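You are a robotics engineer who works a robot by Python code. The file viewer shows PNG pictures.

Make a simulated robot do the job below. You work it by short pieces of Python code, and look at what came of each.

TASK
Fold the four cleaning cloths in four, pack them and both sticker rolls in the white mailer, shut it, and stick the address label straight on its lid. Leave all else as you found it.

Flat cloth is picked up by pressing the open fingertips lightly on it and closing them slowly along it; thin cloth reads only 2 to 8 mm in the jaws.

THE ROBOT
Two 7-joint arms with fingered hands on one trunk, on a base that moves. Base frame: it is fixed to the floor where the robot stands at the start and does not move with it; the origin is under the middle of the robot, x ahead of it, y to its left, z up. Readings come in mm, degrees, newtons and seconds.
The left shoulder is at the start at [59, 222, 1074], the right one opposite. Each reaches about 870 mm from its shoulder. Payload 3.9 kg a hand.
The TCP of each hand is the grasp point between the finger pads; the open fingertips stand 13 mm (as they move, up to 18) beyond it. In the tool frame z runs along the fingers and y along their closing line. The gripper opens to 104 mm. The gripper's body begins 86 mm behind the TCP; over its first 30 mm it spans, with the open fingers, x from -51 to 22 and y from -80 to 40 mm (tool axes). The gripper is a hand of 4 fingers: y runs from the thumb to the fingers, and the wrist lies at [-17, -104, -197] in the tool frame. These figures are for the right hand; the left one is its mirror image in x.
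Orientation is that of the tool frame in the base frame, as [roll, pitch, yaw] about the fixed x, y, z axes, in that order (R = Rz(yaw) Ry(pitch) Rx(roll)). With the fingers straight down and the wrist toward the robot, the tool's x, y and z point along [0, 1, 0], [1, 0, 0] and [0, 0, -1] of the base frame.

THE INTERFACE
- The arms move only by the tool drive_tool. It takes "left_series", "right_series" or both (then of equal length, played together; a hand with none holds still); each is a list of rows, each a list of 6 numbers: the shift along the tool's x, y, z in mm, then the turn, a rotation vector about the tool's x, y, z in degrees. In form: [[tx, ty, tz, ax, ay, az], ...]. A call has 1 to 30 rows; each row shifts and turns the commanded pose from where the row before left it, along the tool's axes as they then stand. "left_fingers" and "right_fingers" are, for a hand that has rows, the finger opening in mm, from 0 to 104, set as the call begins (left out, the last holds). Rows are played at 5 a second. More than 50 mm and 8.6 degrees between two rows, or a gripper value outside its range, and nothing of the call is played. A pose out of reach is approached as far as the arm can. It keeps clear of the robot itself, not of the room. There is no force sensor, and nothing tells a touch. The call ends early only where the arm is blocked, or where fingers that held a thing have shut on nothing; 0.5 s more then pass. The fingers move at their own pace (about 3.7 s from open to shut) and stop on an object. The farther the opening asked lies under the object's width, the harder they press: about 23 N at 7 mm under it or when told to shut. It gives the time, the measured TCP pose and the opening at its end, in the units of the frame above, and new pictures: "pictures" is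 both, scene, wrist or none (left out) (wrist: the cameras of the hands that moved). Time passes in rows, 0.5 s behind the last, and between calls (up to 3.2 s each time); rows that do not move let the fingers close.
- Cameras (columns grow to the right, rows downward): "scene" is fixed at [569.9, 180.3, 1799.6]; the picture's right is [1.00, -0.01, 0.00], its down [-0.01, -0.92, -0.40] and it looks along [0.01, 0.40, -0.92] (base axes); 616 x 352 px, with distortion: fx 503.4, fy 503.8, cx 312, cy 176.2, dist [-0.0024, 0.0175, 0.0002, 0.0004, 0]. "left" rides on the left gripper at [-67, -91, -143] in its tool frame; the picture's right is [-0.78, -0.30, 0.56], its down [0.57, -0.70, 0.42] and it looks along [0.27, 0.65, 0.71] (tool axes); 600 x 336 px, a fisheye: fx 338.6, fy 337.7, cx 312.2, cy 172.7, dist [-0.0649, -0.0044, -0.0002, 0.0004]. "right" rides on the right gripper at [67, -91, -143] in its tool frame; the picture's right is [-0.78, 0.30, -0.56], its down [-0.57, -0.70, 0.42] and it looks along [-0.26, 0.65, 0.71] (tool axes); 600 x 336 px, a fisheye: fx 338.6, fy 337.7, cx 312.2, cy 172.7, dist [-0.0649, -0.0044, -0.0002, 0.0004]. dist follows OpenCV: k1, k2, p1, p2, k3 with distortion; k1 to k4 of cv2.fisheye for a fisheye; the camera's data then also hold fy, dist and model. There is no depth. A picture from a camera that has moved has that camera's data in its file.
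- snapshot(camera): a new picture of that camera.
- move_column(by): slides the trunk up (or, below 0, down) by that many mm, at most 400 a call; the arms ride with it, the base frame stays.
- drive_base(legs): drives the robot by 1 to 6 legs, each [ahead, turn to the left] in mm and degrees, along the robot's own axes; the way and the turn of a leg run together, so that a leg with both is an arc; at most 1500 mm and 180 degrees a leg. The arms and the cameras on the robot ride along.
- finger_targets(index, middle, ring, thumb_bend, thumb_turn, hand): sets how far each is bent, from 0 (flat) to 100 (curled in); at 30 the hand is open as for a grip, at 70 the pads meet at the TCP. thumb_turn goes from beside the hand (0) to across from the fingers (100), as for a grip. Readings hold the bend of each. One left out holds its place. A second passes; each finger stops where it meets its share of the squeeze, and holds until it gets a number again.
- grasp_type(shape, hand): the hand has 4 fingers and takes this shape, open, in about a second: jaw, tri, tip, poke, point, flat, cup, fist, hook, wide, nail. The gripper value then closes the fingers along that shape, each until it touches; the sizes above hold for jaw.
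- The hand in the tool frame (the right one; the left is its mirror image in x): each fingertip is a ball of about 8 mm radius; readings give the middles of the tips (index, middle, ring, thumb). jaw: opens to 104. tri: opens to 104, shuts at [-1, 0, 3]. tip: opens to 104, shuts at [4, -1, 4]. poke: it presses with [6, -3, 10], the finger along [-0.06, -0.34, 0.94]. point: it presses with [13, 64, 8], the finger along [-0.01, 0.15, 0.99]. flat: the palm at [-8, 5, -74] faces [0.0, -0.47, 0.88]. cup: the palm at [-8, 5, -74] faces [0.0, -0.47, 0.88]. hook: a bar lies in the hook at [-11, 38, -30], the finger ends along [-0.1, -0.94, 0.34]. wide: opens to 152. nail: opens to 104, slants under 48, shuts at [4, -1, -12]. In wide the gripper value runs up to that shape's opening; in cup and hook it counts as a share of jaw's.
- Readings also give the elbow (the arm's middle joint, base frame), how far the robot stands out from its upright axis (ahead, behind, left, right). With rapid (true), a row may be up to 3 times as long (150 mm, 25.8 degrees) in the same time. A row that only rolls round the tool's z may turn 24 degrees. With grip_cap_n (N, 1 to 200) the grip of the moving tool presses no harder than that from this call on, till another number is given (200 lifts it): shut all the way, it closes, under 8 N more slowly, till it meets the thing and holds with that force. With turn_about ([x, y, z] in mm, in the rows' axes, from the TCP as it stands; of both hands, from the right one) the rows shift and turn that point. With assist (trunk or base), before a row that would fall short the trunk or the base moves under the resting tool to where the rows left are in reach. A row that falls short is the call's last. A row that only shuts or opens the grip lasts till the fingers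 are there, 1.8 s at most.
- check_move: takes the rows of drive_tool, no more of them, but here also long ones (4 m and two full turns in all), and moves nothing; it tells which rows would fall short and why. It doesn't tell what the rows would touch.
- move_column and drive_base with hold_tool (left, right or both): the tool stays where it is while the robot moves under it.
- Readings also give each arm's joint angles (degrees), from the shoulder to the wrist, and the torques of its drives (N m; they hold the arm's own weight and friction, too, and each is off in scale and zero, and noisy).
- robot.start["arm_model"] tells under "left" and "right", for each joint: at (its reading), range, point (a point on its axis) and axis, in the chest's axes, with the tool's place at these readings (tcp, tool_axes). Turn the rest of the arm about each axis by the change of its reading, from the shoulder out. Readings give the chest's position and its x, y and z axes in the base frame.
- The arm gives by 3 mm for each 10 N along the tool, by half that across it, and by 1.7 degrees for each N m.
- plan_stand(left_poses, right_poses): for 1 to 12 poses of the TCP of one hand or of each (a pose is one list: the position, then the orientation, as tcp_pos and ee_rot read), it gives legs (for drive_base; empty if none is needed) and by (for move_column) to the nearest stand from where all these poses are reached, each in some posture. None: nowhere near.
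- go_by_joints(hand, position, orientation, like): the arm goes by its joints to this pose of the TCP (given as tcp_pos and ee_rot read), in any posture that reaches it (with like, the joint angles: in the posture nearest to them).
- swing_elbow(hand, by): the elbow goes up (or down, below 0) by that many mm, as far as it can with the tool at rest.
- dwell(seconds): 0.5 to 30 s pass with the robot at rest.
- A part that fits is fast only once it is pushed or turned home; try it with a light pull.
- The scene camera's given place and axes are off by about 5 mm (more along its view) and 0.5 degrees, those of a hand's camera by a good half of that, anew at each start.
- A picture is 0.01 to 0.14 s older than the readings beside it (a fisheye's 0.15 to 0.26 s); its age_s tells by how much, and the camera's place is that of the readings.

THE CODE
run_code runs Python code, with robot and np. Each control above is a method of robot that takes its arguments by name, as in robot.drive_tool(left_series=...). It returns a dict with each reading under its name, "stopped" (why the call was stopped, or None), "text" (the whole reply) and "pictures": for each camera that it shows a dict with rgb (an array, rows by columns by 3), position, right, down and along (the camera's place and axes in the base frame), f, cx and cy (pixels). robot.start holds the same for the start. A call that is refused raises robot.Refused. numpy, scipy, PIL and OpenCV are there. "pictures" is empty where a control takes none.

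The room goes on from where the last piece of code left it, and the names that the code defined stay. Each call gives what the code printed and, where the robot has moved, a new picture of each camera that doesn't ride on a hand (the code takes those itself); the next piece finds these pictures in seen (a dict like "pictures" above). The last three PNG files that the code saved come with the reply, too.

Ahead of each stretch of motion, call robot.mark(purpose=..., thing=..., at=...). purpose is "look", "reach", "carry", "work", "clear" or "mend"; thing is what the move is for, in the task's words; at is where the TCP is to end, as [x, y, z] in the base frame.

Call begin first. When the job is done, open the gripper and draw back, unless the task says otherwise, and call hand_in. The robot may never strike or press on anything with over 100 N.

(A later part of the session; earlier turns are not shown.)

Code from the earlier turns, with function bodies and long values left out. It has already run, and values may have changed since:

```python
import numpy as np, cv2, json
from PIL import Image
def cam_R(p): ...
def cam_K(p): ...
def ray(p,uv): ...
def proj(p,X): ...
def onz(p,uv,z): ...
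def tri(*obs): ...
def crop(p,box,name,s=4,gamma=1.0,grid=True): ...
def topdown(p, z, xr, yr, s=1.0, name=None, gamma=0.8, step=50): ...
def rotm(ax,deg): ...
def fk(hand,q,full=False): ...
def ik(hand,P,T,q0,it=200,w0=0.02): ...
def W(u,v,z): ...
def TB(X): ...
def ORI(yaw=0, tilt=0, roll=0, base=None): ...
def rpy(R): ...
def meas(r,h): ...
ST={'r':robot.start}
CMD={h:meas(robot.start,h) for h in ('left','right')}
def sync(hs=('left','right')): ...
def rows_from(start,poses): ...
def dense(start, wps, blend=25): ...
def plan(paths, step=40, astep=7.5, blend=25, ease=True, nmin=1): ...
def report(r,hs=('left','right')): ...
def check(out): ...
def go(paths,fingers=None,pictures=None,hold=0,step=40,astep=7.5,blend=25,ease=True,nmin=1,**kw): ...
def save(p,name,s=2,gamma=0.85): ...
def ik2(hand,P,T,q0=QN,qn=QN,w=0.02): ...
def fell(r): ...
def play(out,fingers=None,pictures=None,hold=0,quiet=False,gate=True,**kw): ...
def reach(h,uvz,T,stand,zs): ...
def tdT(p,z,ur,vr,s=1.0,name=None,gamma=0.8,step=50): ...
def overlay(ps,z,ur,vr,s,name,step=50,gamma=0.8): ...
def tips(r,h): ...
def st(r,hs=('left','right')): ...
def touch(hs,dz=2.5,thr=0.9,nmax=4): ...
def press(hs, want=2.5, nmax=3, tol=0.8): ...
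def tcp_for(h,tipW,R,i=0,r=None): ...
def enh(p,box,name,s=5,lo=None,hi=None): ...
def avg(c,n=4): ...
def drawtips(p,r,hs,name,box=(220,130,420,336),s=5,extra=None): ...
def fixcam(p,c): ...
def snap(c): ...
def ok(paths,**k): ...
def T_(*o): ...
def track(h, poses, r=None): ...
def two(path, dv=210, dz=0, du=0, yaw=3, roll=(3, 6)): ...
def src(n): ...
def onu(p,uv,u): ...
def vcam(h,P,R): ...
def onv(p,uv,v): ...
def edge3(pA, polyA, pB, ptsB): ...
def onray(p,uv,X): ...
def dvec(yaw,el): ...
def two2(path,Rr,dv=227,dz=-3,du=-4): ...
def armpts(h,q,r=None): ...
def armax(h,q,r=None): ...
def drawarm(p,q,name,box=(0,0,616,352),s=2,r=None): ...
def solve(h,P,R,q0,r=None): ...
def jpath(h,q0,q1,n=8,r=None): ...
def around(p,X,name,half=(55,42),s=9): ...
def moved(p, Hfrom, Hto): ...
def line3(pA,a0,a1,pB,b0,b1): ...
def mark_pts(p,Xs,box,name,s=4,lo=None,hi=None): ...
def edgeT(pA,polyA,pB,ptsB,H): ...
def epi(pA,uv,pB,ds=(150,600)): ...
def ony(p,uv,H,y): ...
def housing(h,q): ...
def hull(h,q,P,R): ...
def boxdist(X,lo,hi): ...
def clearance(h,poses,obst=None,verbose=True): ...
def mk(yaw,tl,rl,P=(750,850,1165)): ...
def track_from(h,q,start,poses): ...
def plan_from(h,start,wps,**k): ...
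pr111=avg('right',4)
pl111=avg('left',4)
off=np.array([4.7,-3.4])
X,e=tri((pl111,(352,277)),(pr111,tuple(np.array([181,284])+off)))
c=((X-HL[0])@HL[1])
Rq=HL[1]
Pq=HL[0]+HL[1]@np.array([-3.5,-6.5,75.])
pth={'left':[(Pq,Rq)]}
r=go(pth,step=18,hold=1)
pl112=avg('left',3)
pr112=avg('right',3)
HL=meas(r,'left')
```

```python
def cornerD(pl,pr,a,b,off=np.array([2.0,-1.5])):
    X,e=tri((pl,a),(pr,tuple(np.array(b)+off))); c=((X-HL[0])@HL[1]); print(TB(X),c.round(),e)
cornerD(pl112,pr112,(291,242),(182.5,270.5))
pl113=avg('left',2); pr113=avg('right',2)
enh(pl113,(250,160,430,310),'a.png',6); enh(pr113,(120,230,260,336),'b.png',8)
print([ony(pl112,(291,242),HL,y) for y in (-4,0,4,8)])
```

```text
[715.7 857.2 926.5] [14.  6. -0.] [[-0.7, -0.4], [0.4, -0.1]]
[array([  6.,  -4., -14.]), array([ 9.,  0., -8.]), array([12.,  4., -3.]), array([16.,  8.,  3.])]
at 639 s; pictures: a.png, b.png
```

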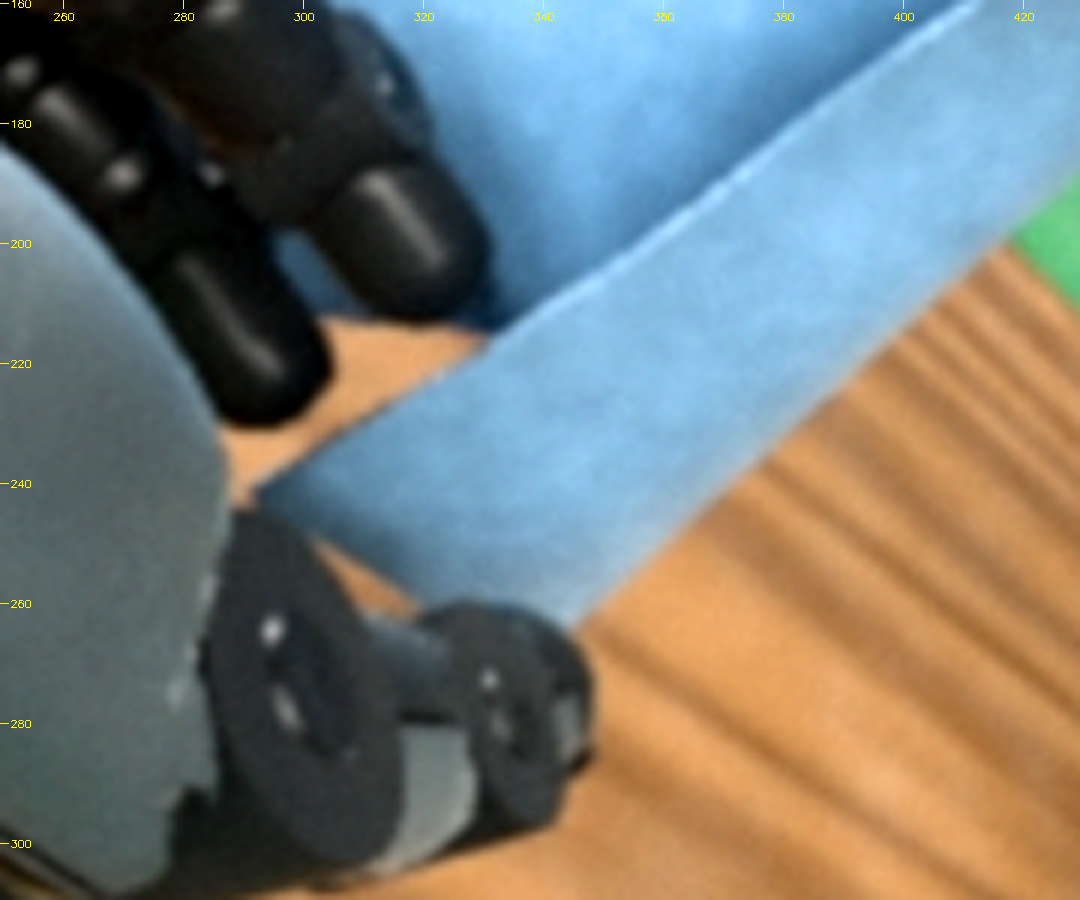

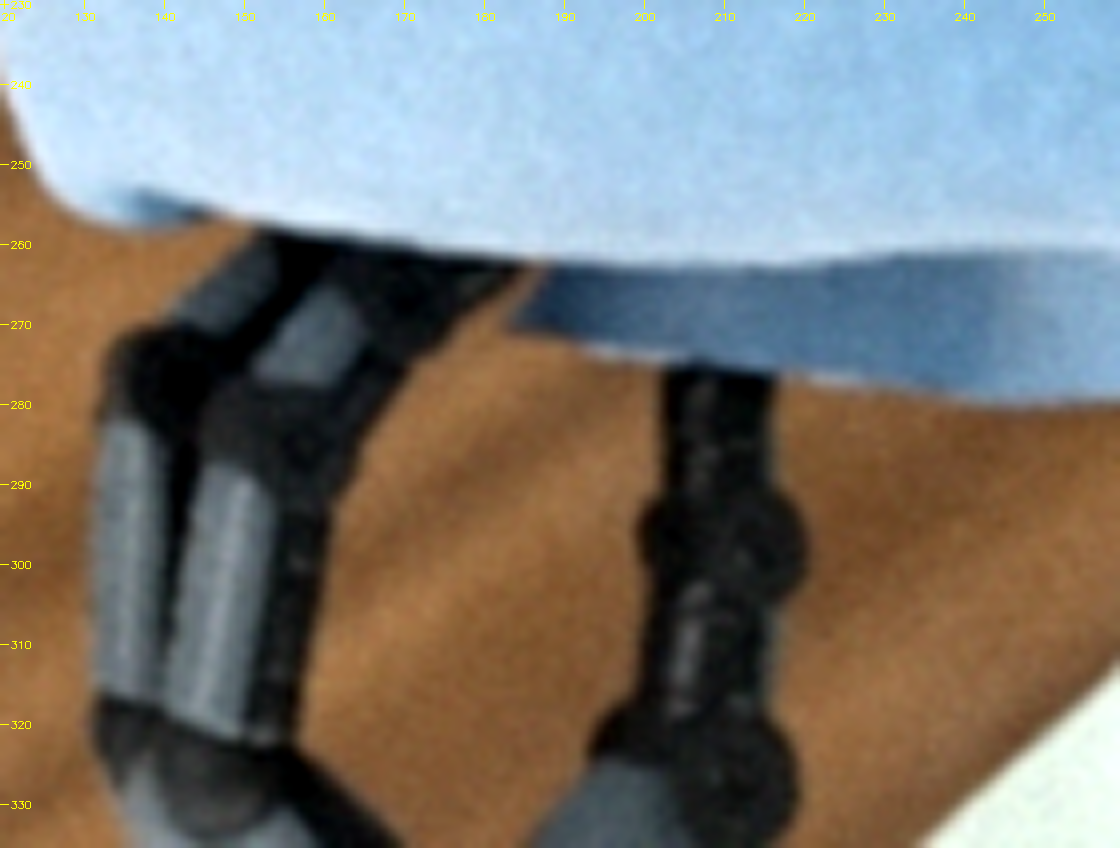

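```python
r=go({'left':[(CMD['left'][0]+Rq@np.array([0,-1,8.]),Rq)]},fingers={'left':17},step=5,hold=3)
pl114=avg('left',3); pr114=avg('right',3); HL=meas(r,'left')
drawtips(pl114,r,['left'],'a.png',(250,160,430,310),6); drawtips(pr114,r,['left'],'b.png',(120,230,260,336),8)
```

```text
left uvz [714.6 844.  938.4] err [-0.2 -0.6  0.6] aerr [ 0.1 -0.2  0.1] gap 15.4 q [-11.   2. -41.  89.  89.  13.  -8.]
t 640.0
at 640 s; pictures: scene, a.png, b.png
```

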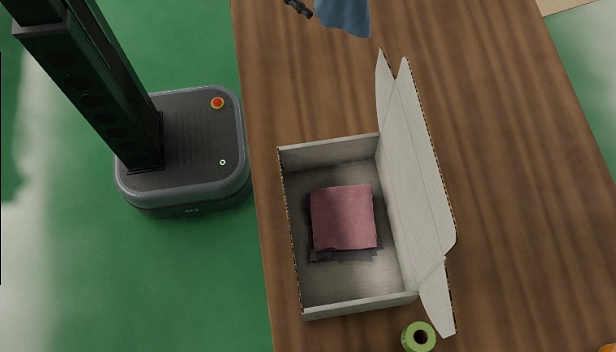

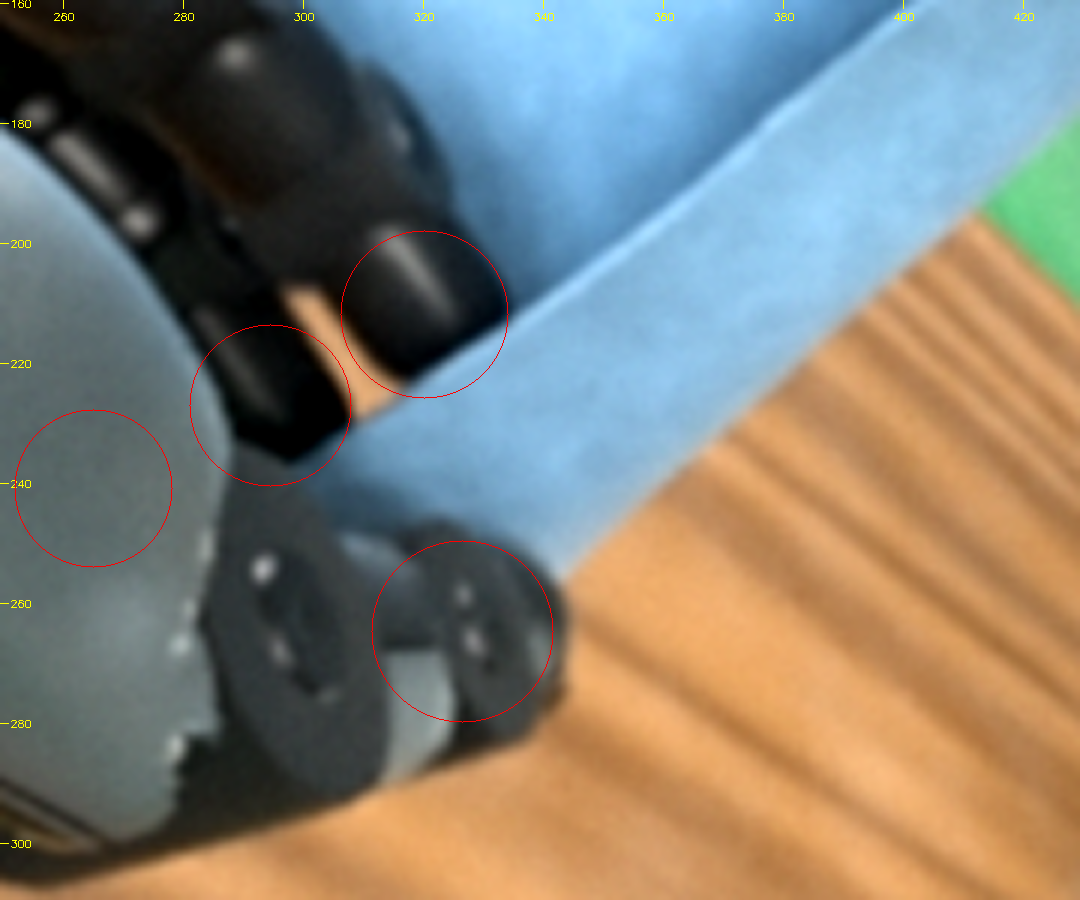

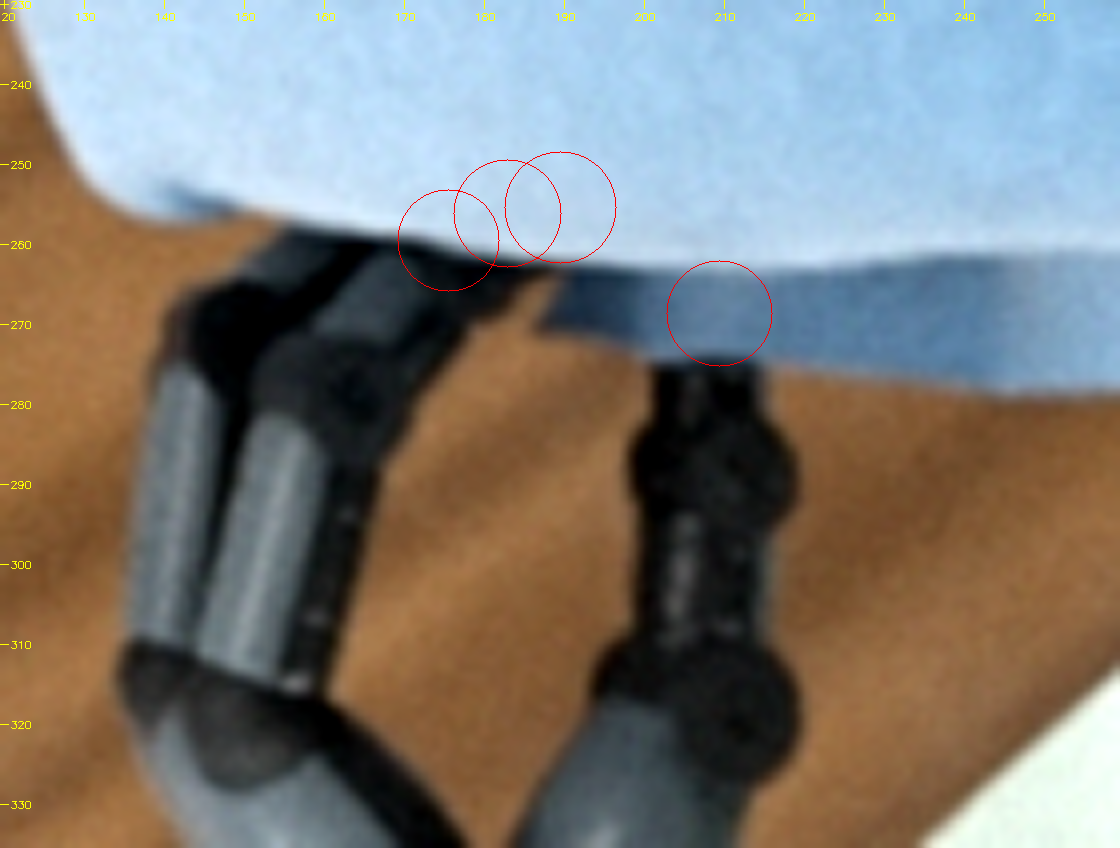

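```python
cornerD(pl114,pr114,(287,242),(186.5,271))
r=go({'left':[(CMD['left'][0]+Rq@np.array([0,0,4.]),Rq)]},fingers={'left':0},hold=5); st(r,['left'])
pl115=avg('left',3); HL=meas(r,'left'); drawtips(pl115,r,['left'],'a.png',(250,160,430,310),6)
Rr=ORI(-88,-40,0)
pth={'right':[(W(745,800,1140),ORI(-78,-24,-10)),(W(700,783,1108),ORI(-84,-34,-4)),(W(665,779,1082),Rr)],
     'left':[(W(725,925,965),ORI(0,-10,-66)),(W(700,980,1030),ORI(-10,-14,-32)),(W(661,997,1079),ORI(0,-8,-4))]}
pn=plan(pth,step=24,astep=6.5,blend=30)
print(ok(pth),[round(np.linalg.norm(a[0]-b[0])) for a,b in zip(pn['left'],pn['right'])])
qq=clearance('right',pn['right']); print(qq[::4].round()); print(track('left',pn['left'])[::2].round())
```

```text
[712.5 853.8 927.5] [13.  3. -7.] [[-0.3, -0.2], [0.2, -0.1]]
left uvz [716.5 841.  937.7] err [-0.1 -0.1  0.8] aerr [ 0.1 -0.2  0.2] gap 0.0 q [-10.   2. -43.  88.  90.  15.  -7.]
t 642.2
left err [-0.1 -0.1  0.8] tipz [943.5 925.7 909.1 934. ] gap 0.0 tq [4.77, -5.81, -0.9, 8.5, -0.3, -0.16, -0.03] bend [69.0, 71.0, 72.0, 70.0, 100.0]
left hand would fall short: row 11, 12, 13, 14 (row 11: joint 3, 5 at its end (1 is at the shoulder); short by 10.0 mm and 5.0 deg [227, 220, 215, 213, 211, 209, 207, 205, 205, 206, 208, 209, 211, 213, 216, 218]
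right {'lid': (174, 10, 15), 'dustL': (116, 11, 15), 'dustR': (471, 6, 5), 'front': (239, 15, 16), 'wallL': (236, 15, 16), 'wallR': (502, 15, 14), 'table': (238, 15, 19)} end q [ 56.  87. -79. 139.  74. -66. 155.   0.   0.]
[[  80.   54.  -80.  110.   85. -104.  136.    0.    0.]
 [  74.   65.  -78.  118.   85.  -95.  141.    0.    0.]
 [  67.   74.  -77.  127.   83.  -85.  146.    0.    0.]
 [  60.   83.  -78.  135.   79.  -73.  151.    0.    0.]]
[[  -8.    6.  -41.   90.  109.   11.  -23.    0.    0.]
 [  12.   31.  -55.   96.  146.   15.  -31.    0.    0.]
 [  31.   46.  -69.   98.  164.   10.  -30.    0.    0.]
 [  60.   52.  -97.  106.  164.   17.  -13.    1.    1.]
 [  92.   44. -125.  113.  164.   24.    6.    1.    1.]
 [ 114.   27. -141.  117.  164.   25.   24.    1.    1.]
 [ 138.   -5. -147.  126.  164.   33.   55.   31.    5.]
 [ 163.  -23. -141.  130.  164.   29.   79.   27.    4.]]
at 643 s; pictures: scene, a.png
```

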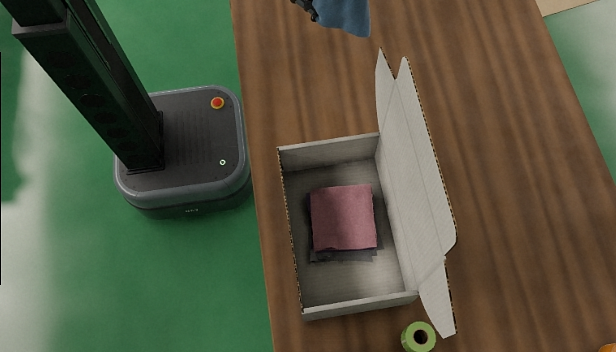

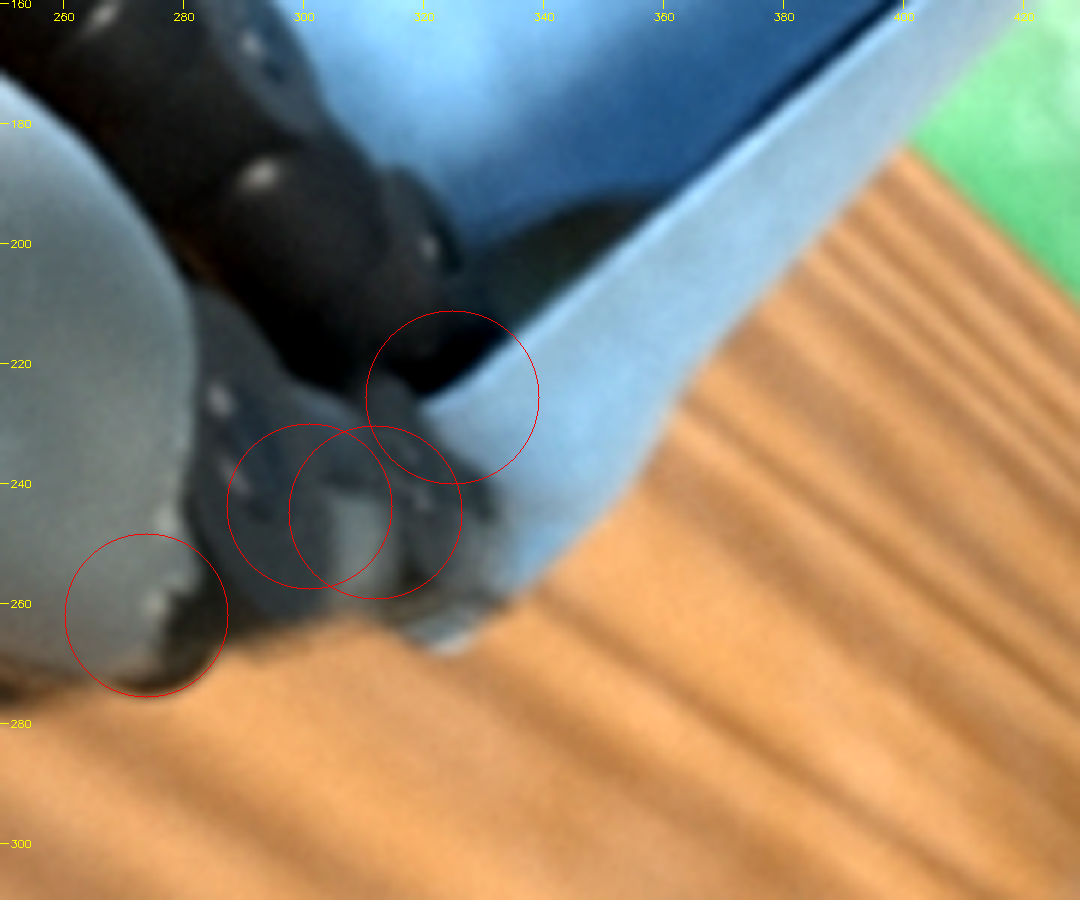

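```python
import itertools
res=[]
for y1,t1,r1,v1 in itertools.product((-5,-20,-35),(-10,5,20),(-85,-70),(900,940)):
    for y2,t2 in ((-30,-10),(-15,-15),(-30,5)):
        wl=[(W(715,v1,955),ORI(y1,t1,r1)),(W(700,980,1025),ORI(y2,t2,-36)),(W(661,997,1079),ORI(0,-8,-4))]
        qq=track('left',plan({'left':wl},step=45,astep=12)['left'])
        res.append((round(np.abs(qq[:,4]).max()),round(qq[:,7].max()),(y1,t1,r1,v1,y2,t2),qq[-1,:7].round()))
res.sort(key=lambda x:(x[0]+5*x[1]))
for x in res[:14]: print(x)
```

```text
(81, 0, (-5, 20, -85, 900, -30, -10), array([ 52.,  54., -84., 137.,  25., -83., 102.]))
(81, 0, (-5, 20, -85, 900, -15, -15), array([ 28.,  42., -64., 134.,  15., -93.,  82.]))
(81, 0, (-5, 20, -85, 900, -30, 5), array([ 29.,  43., -65., 135.,  16., -93.,  84.]))
(81, 0, (-5, 20, -85, 940, -30, -10), array([ 57.,  55., -88., 137.,  27., -81., 105.]))
(81, 0, (-5, 20, -85, 940, -15, -15), array([ 31.,  44., -66., 135.,  16., -92.,  85.]))
(81, 0, (-5, 20, -85, 940, -30, 5), array([ 31.,  44., -67., 135.,  17., -92.,  86.]))
(82, 0, (-20, 20, -85, 900, -30, -10), array([  70.,   56., -100.,  138.,   30.,  -75.,  113.]))
(82, 0, (-20, 20, -85, 940, -30, -10), array([  74.,   56., -103.,  138.,   30.,  -74.,  115.]))
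(83, 0, (-20, 20, -85, 900, -15, -15), array([ 45.,  52., -78., 136.,  23., -86.,  97.]))
(83, 0, (-20, 20, -85, 900, -30, 5), array([ 37.,  48., -72., 136.,  20., -90.,  91.]))
(83, 0, (-20, 20, -85, 940, -15, -15), array([ 48.,  53., -81., 137.,  24., -85.,  99.]))
(83, 0, (-20, 20, -85, 940, -30, 5), array([ 39.,  49., -73., 136.,  20., -89.,  92.]))
(84, 0, (-35, 20, -85, 900, -30, -10), array([  81.,   56., -109.,  138.,   31.,  -70.,  119.]))
(84, 0, (-35, 20, -85, 900, -15, -15), array([ 61.,  56., -92., 138.,  28., -79., 108.]))
at 643 s; pictures: none, as the robot has not moved
```

```python
pth={'right':[(W(745,802,1142),ORI(-78,-24,-10)),(W(700,785,1108),ORI(-84,-34,-4)),(W(665,779,1082),Rr)],
     'left':[(W(715,900,955),ORI(-3,20,-83)),(W(700,975,1025),ORI(-15,-10,-36)),(W(661,997,1079),ORI(0,-8,-4))]}
pn=plan(pth,step=24,astep=6.5,blend=25)
print(check(pn)[:300],[round(np.linalg.norm(a[0]-b[0])) for a,b in zip(pn['left'],pn['right'])])
qq=clearance('left',pn['left']); print(qq[::2].round())
```

```text
every row is in reach
left fingertips at the last pose, as now bent (base frame): [[512.0, 1077.0, 1075.0], [510.0, 1095.0, 1073.0], [502.0, 1112.0, 1077.0], [504.0, 1086.0, 1077.0]]
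right fingertips at the last pose, as now bent (base frame): [[548.0, 871.0, 1078.0], [530.0, 870.0, 1078.0], [513.0, [229, 224, 220, 216, 213, 210, 207, 204, 201, 199, 198, 198, 199, 201, 203, 205, 207, 209, 212, 216, 218]
left {'lid': (305, 0, 22), 'dustL': (218, 0, 21), 'dustR': (618, 0, 22), 'front': (310, 0, 22), 'wallL': (291, 0, 22), 'wallR': (602, 0, 22), 'table': (1, 1, 0)} end q [ 21.  36. -59. 133.   9. -96.  75.   0.   0.]
[[ -7.   6. -45.  87.  85.  16.   1.   0.   0.]
 [  6.  19. -61.  85.  70.  26.  29.   0.   0.]
 [ 17.  27. -74.  80.  59.  37.  48.   0.   0.]
 [ 24.  33. -81.  80.  52.  40.  55.   0.   0.]
 [ 20.  42. -71.  97.  57.  17.  46.   0.   0.]
 [  7.  40. -51. 108.  52. -12.  41.   0.   0.]
 [  5.  39. -46. 115.  41. -33.  50.   0.   0.]
 [ 10.  41. -46. 120.  37. -50.  57.   0.   0.]
 [ 12.  41. -49. 127.  25. -66.  65.   0.   0.]
 [ 16.  39. -54. 131.  15. -83.  72.   0.   0.]
 [ 21.  36. -59. 133.   9. -96.  75.   0.   0.]]
at 643 s; pictures: scene
```

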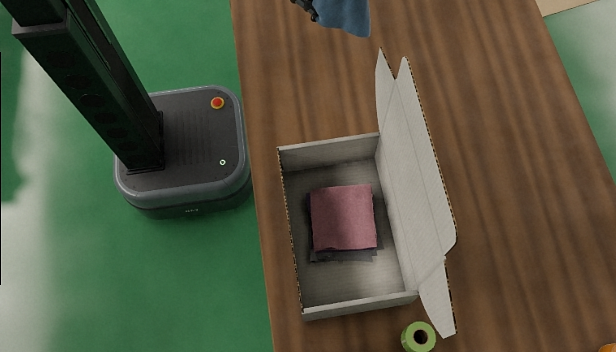

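```python
q=np.array([10,30,-40,90,40,-30,20.])
aR=fk('right',q,True); aL=fk('left',q,True)
print(aR[0].round(),aL[0].round(),aR[3][5].round(2),aL[3][5].round(2))
SGN={'right':-1,'left':-float(np.sign(np.dot(aR[3][5]*np.array([1,-1,1]),aL[3][5])))}; print(SGN)
def hull(h,q,P,R):
    a=armpts(h,q); j6=np.array(armax(h,q))[5]*SGN[h]; sg=1 if h=='right' else -1
    pts=[(a[5]+s*j6,37) for s in (90,60,30,0,-30)]
    for s in np.linspace(0,1,6): pts.append((a[3]+(a[5]+75*j6-a[3])*s,50))
    for x,y,z,rad in [(67,-91,-143,28),(-17,-104,-197,40),(-10,-60,-130,40),(-35,20,-90,22),(10,20,-90,22),(-35,35,-45,14),(12,35,-45,14),(-35,15,0,10),(12,15,3,10),(0,-15,2,10),(0,-40,-50,18)]:
        pts.append((TB(P+R@np.array([x*sg,y,z])),rad))
    return pts
pth['left'][0]=(W(715,905,970),ORI(-3,20,-83))
pn=plan(pth,step=24,astep=6.5,blend=25); print(ok(pth)); qq=clearance('left',pn['left'])
```

```text
[ 539.  -78. -511.] [ 539.   78. -511.] [ 0.6 -0.8 -0.2] [-0.6 -0.8  0.2]
{'right': -1, 'left': 1.0}
ok
left {'lid': (305, 0, 20), 'dustL': (218, 0, 19), 'dustR': (618, 0, 20), 'front': (310, 0, 20), 'wallL': (292, 0, 20), 'wallR': (603, 0, 20), 'table': (70, 3, 4)} end q [ 20.  36. -59. 133.   9. -96.  75.   0.   0.]
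at 643 s; pictures: scene
```

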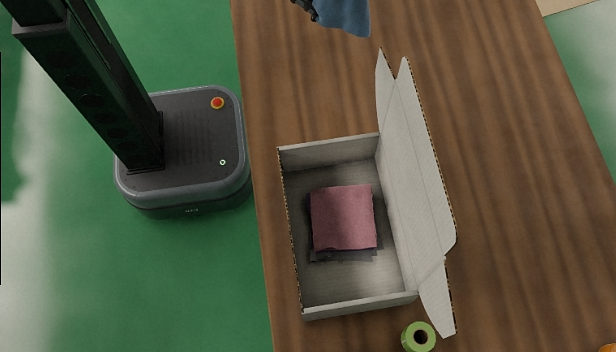

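```python
robot.mark(purpose='work',thing='blue cloth',at=list(map(float,W(665,779,1082))))
r=play(pn,hold=2); st(r)
pl116=avg('left',3); pr116=avg('right',3); ps116=avg('scene',3)
crop(pl116,(0,0,600,336),'a.png',2,0.8); crop(pr116,(0,0,600,336),'b.png',2,0.8); enh(ps116,(220,0,360,80),'c.png',7)
```

```text
right uvz [ 664.7  780.4 1083. ] err [-0.3  1.4  1. ] aerr [-0.1 -0.1 -0.1] gap 0.0 q [ 58.  87. -81. 140.  74. -66. 155.]
left uvz [ 662.   996.4 1079.4] err [ 1.  -0.6  0.4] aerr [-0.1 -0.1 -0.2] gap 0.0 q [ 20.  36. -58. 133.   9. -96.  74.]
t 647.9
left err [ 1.  -0.6  0.4] tipz [1074.5 1070.8 1076.5 1077.3] gap 0.0 tq [9.11, 0.28, 5.51, 6.81, -1.21, 0.26, -0.03] bend [69.0, 68.0, 72.0, 70.0, 100.0]
right err [-0.3  1.4  1. ] tipz [1078.6 1077.8 1081.9 1084.7] gap 0.0 tq [8.25, 6.75, 7.15, 1.47, -0.76, -0.11, -0.07] bend [70.0, 71.0, 72.0, 70.0, 100.0]
at 649 s; pictures: scene, a.png, b.png, c.png
```

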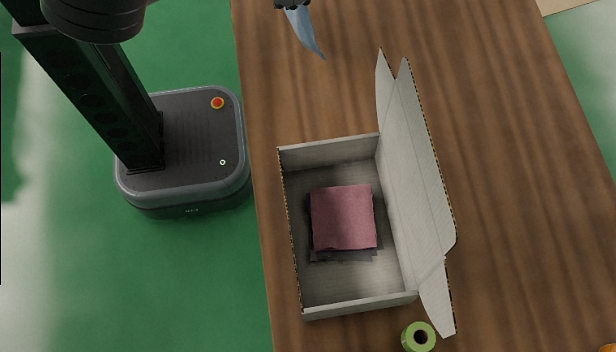

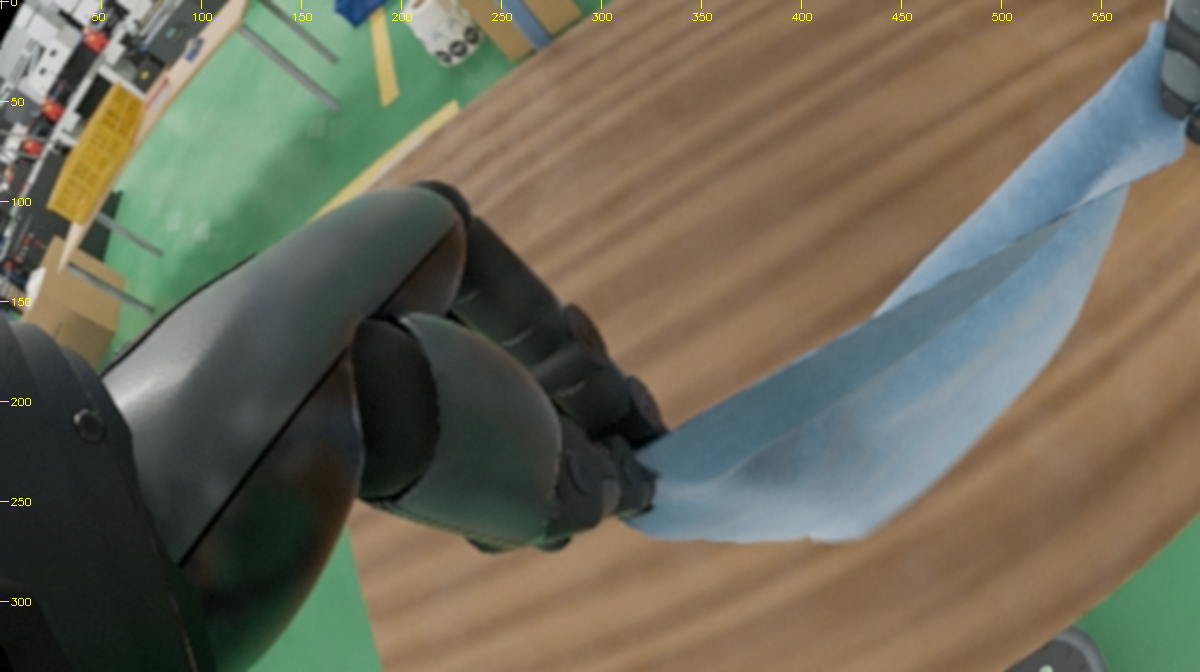

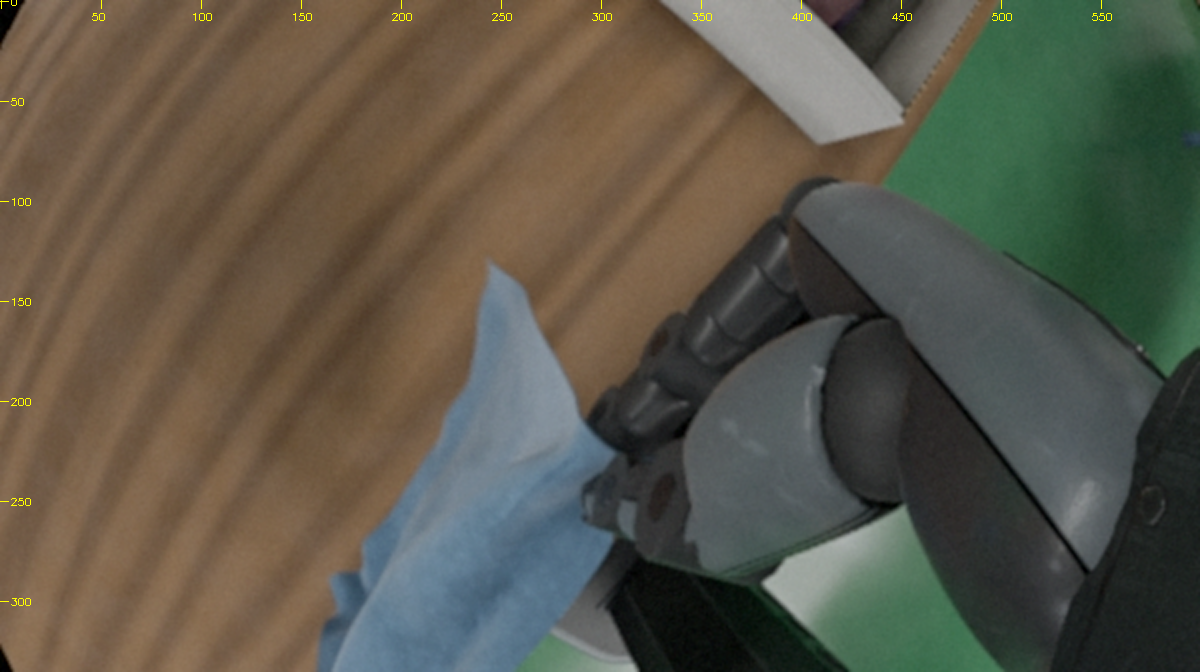

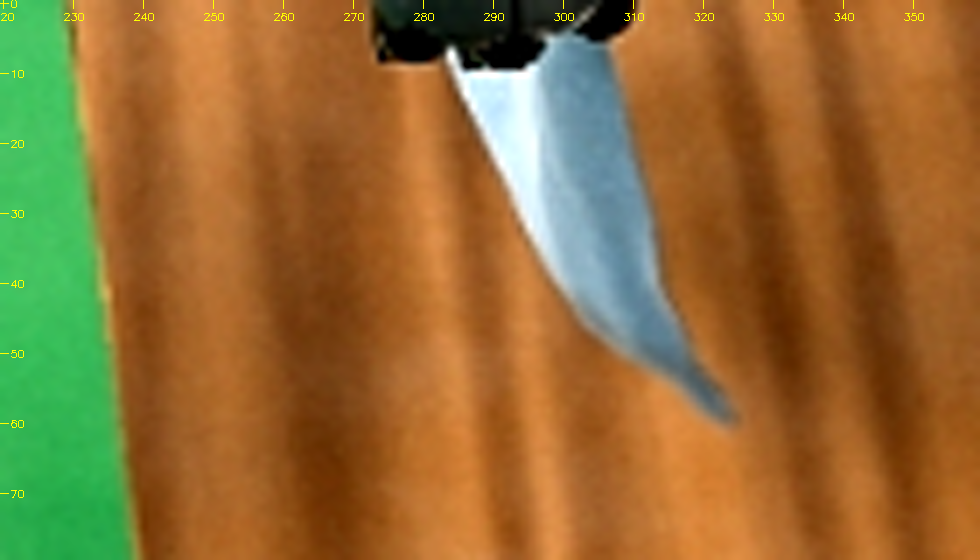

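```python
robot.mark(purpose='work',thing='blue cloth',at=list(map(float,W(862,775,908))))
pth=two2([(668,888,1052,-8),(730,888,1040,-8),(760,888,1002,-6),(834,888,925,-4),(862,888,908,0)],Rr,dv=227)
pn=plan(pth,step=20,blend=15); print(ok(pth)); qq=clearance('right',pn['right'])
r=play(pn,hold=1); st(r)
pl117=avg('left',3); pr117=avg('right',3); ps117=avg('scene',3)
crop(pl117,(0,0,600,336),'a.png',2,0.8); crop(pr117,(0,0,600,336),'b.png',2,0.8); enh(ps117,(270,0,410,85),'c.png',7)
```

```text
ok
right {'lid': (135, 10, 4), 'dustL': (50, 11, 14), 'dustR': (435, 10, 6), 'front': (219, 2, 16), 'wallL': (148, 13, 14), 'wallR': (455, 14, 14), 'table': (64, 14, 19)} end q [ 57.  43. -84.  70.  80. -58. 127.   0.   0.]
left uvz [857.3 999.2 905.8] err [-0.7 -2.3  0.8] aerr [-0.3  0.2 -0.1] gap 0.0 q [ 32.  22. -62.  75.   6. -53.  72.]
right uvz [860.8 776.4 908.7] err [-1.2  1.9  0.7] aerr [ 0.2  0.1 -0. ] gap 0.0 q [ 56.  43. -84.  70.  80. -58. 128.]
t 652.4
left err [-0.7 -2.3  0.8] tipz [901.5 898.1 902.8 903.7] gap 0.0 tq [12.8, 2.28, 6.06, 5.47, -1.5, -0.22, 0.04] bend [69.0, 68.0, 72.0, 70.0, 100.0]
right err [-1.2  1.9  0.7] tipz [904.3 903.6 907.7 910.5] gap 0.0 tq [14.65, 8.44, 6.32, -0.24, -1.22, -0.32, 0.04] bend [70.0, 71.0, 72.0, 70.0, 100.0]
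at 652 s; pictures: scene, a.png, b.png, c.png
```

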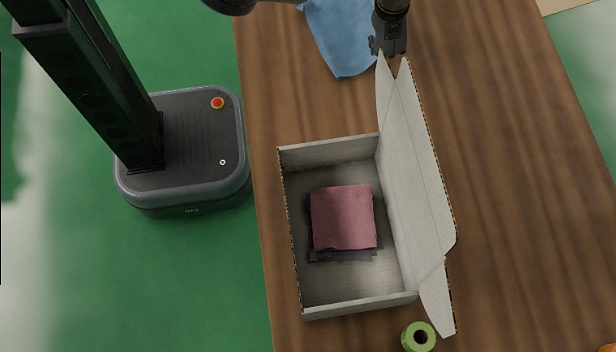

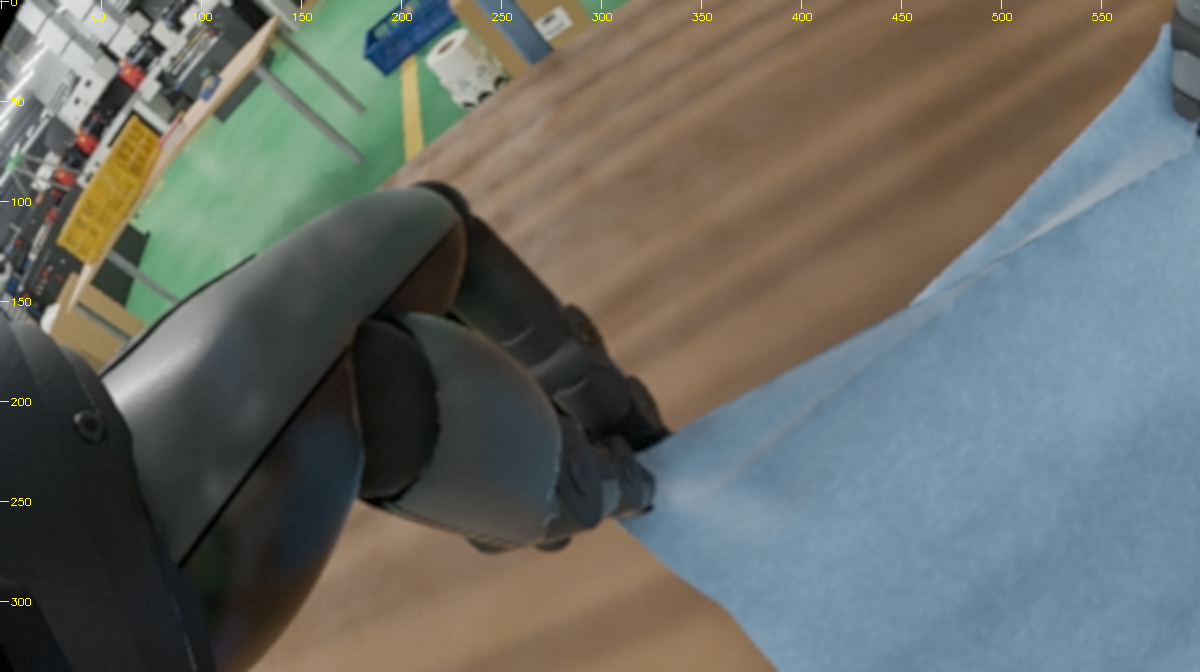

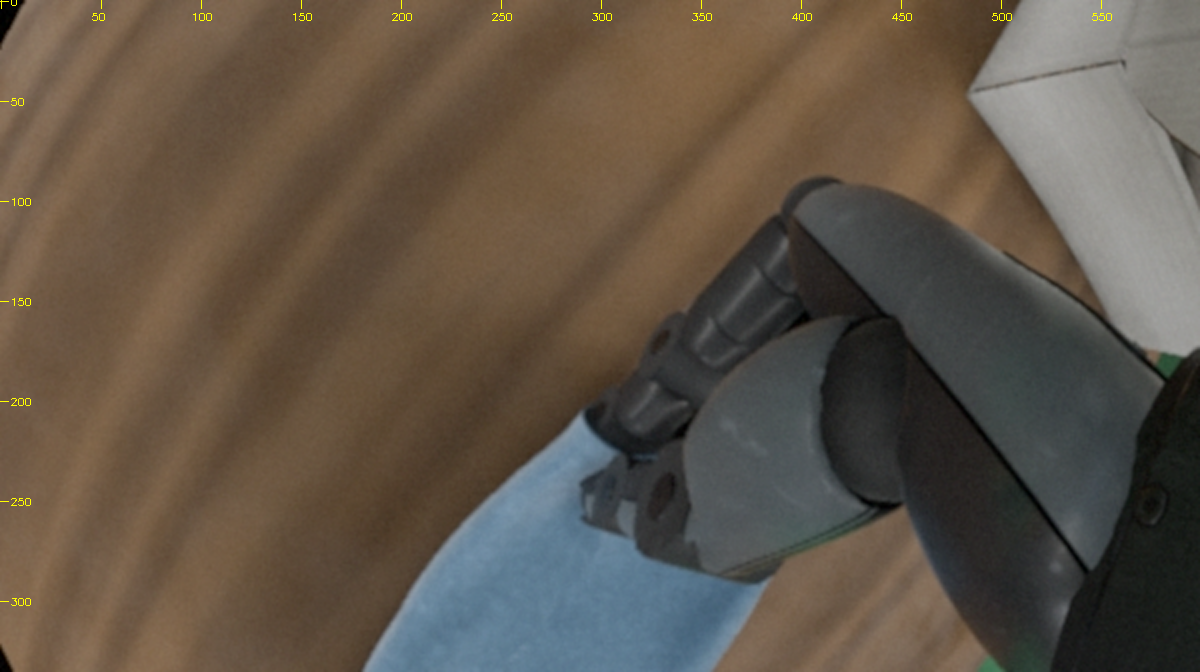

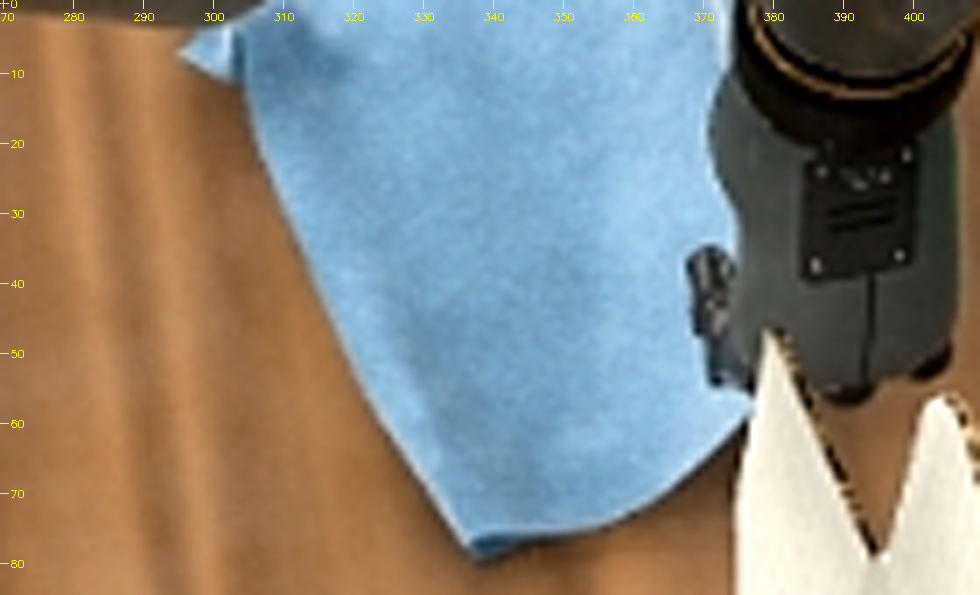

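```python
robot.mark(purpose='mend',thing='blue cloth',at=list(map(float,W(668,777,1088))))
pth=two2([(850,888,1000,-4),(815,888,1090,-6),(668,888,1090,-8)],Rr,dv=221)
pn=plan(pth,step=30,blend=40); print(ok(pth)); qq=clearance('right',pn['right'])
r=play(pn,hold=2); st(r)
pl118=avg('left',3); pr118=avg('right',3); ps118=avg('scene',3)
crop(pl118,(300,0,600,336),'a.png',3,0.8); crop(pr118,(100,80,400,336),'b.png',3,0.8); enh(ps118,(220,0,360,80),'c.png',7)
```

```text
ok
right {'lid': (143, 0, 4), 'dustL': (53, 4, 14), 'dustR': (442, 1, 6), 'front': (243, 11, 16), 'wallL': (152, 0, 14), 'wallR': (456, 0, 14), 'table': (79, 0, 19)} end q [ 58.  88. -80. 139.  76. -66. 154.   0.   0.]
left uvz [ 664.9  997.6 1087.4] err [ 0.9 -0.9  0.4] aerr [ 0.1 -0.1 -0.4] gap 0.0 q [ 22.  37. -58. 134.  11. -97.  75.]
right uvz [ 668.   778.6 1090.6] err [0.  1.1 0.6] aerr [-0.1 -0.1 -0. ] gap 0.0 q [ 59.  88. -81. 140.  76. -66. 155.]
t 655.4
left err [ 0.9 -0.9  0.4] tipz [1082.5 1080.2 1084.6 1085.3] gap 0.0 tq [9.11, 0.86, 5.26, 6.27, -1.28, -0.13, -0.09] bend [69.0, 68.0, 72.0, 70.0, 100.0]
right err [0.  1.1 0.6] tipz [1085.5 1085.5 1089.5 1091.9] gap 0.0 tq [8.61, 6.39, 7.12, 0.79, -0.84, -0.42, -0.09] bend [70.0, 71.0, 72.0, 70.0, 100.0]
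at 656 s; pictures: scene, a.png, b.png, c.png
```

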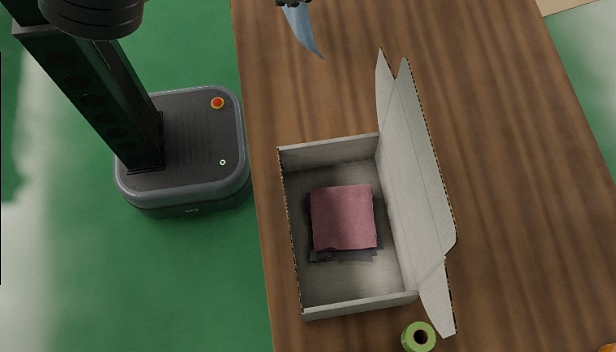

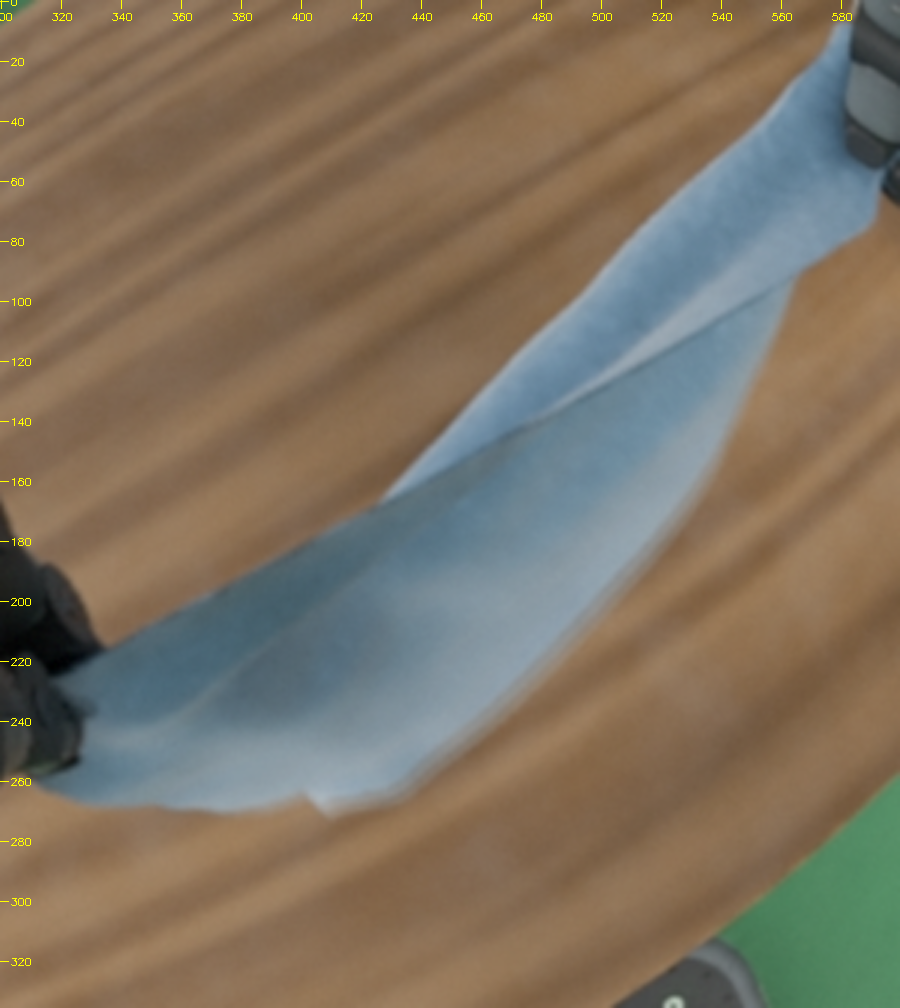

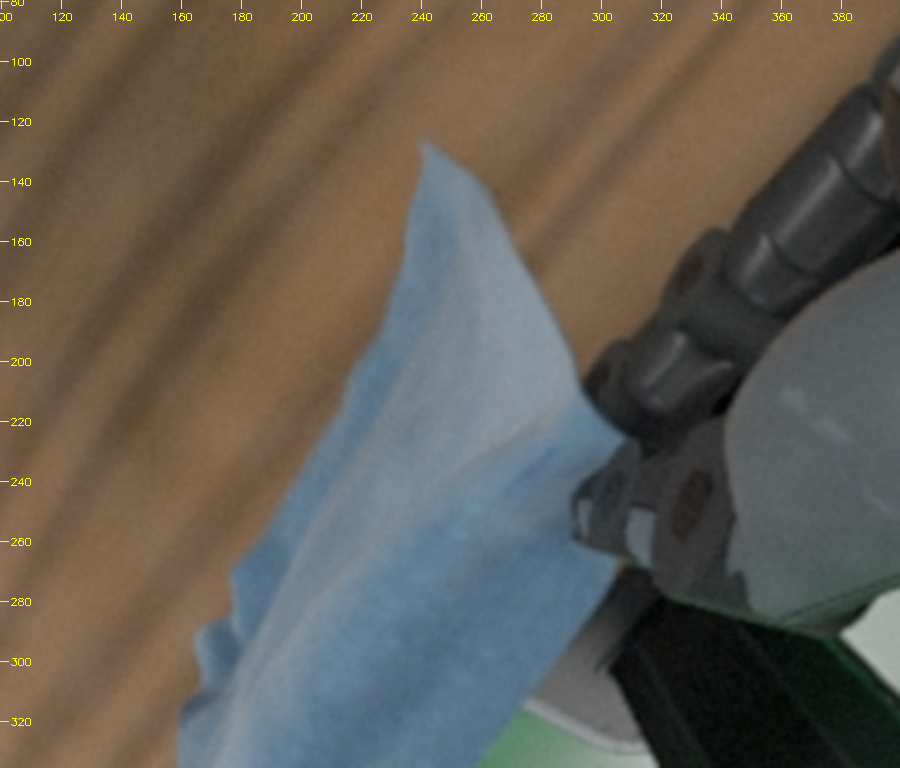

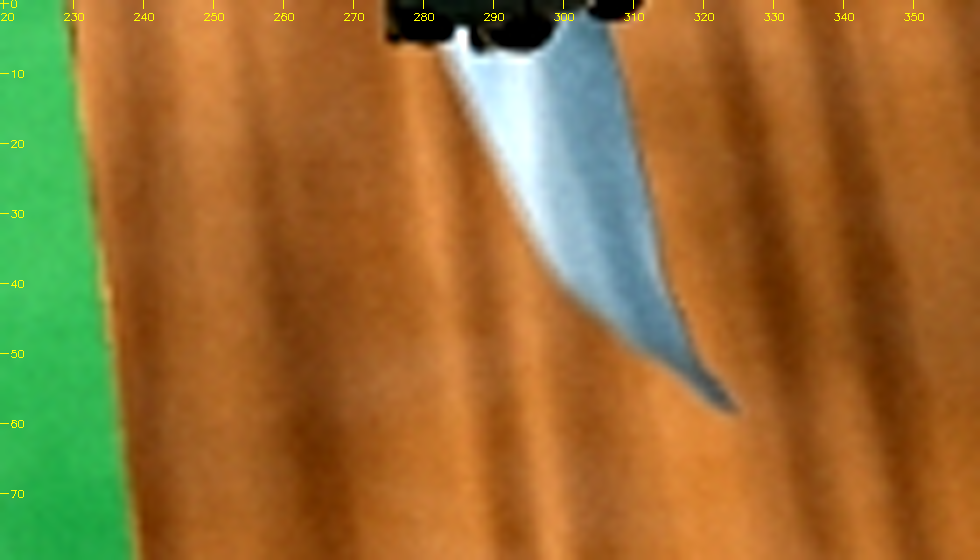

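```python
ps=avg('scene',3); pl=avg('left',2); pr=avg('right',2)
crop(ps,(0,0,616,352),'s.png',2)
Image.fromarray(np.vstack([pl['rgb'],pr['rgb']])).resize((1200,1344),Image.BICUBIC).save('w.png')
r=ST['r']
for h in ('left','right'):
    P,R=meas(r,h); print(h,TB(P).round(1), r[h+'_joints'] if h+'_joints' in r else '')
print([k for k in r.keys()])
print(r['text'])
```

```text
left [ 664.9  997.6 1087.4] 
right [ 668.   778.6 1090.6] 
['stopped', 'text', 'clock', 'left_tcp_pos', 'left_ee_rot', 'left_finger_gap', 'left_shape', 'left_bend', 'left_fingertips', 'left_joint angles', 'left_joint torques', 'left_elbow', 'right_tcp_pos', 'right_ee_rot', 'right_finger_gap', 'right_shape', 'right_bend', 'right_fingertips', 'right_joint angles', 'right_joint torques', 'right_elbow', "left joints allow a turn about the tool's z of", "right joints allow a turn about the tool's z of", 'trunk travel left (down, up)', 'robot x, y, heading', 'stands out', 'chest position', 'chest axes', 'pictures']
clock: 655.4
left_tcp_pos: [510.1, 1084.9, 1087.4]
left_ee_rot: [-172.1, 3.9, 98.6]
left_finger_gap: 0.0
left_shape: jaw
left_bend: [69.0, 68.0, 72.0, 70.0, 100.0]
left_fingertips: [[-7.2, 4.8, 4.8], [11.1, 7.5, 5.5], [29.1, 0.3, 0.8], [3.0, 0.1, 1.9]]
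left_joint angles: [22.0, 36.6, -58.5, 133.8, 11.0, -96.7, 74.9]
left_joint torques: [9.11, 0.86, 5.26, 6.27, -1.28, -0.13, -0.09]
left_elbow: [255.0, 1387.0, 1190.1]
right_tcp_pos: [545.6, 868.8, 1090.6]
right_ee_rot: [-140.1, -0.1, 10.5]
right_finger_gap: 0.0
right_shape: jaw
right_bend: [70.0, 71.0, 72.0, 70.0, 100.0]
right_fingertips: [[7.2, 3.5, 3.8], [-10.3, 1.6, 5.3], [-28.9, 0.1, 1.3], [-2.0, -4.0, 1.6]]
right_joint angles: [59.2, 87.9, -81.1, 139.7, 75.8, -66.0, 154.7]
right_joint torques: [8.61, 6.39, 7.12, 0.79, -0.84, -0.42, -0.09]
right_elbow: [371.0, 539.0, 1442.1]
left joints allow a turn about the tool's z of: [260.0, -20.0]
right joints allow a turn about the tool's z of: [40.0, -20.0]
trunk travel left (down, up): [-863.0, 77.0]
robot x, y, heading: [108.9, 993.9, 8.0]
stands out: [500.0, 240.0, 440.0, 560.0]
chest position: [110.7, 996.6, 1410.7]
chest axes: [[0.9906, 0.1368, -0.0008], [-0.1368, 0.9906, 0.0], [0.0008, 0.0001, 1.0]]
at 658 s; pictures: s.png, w.png
```

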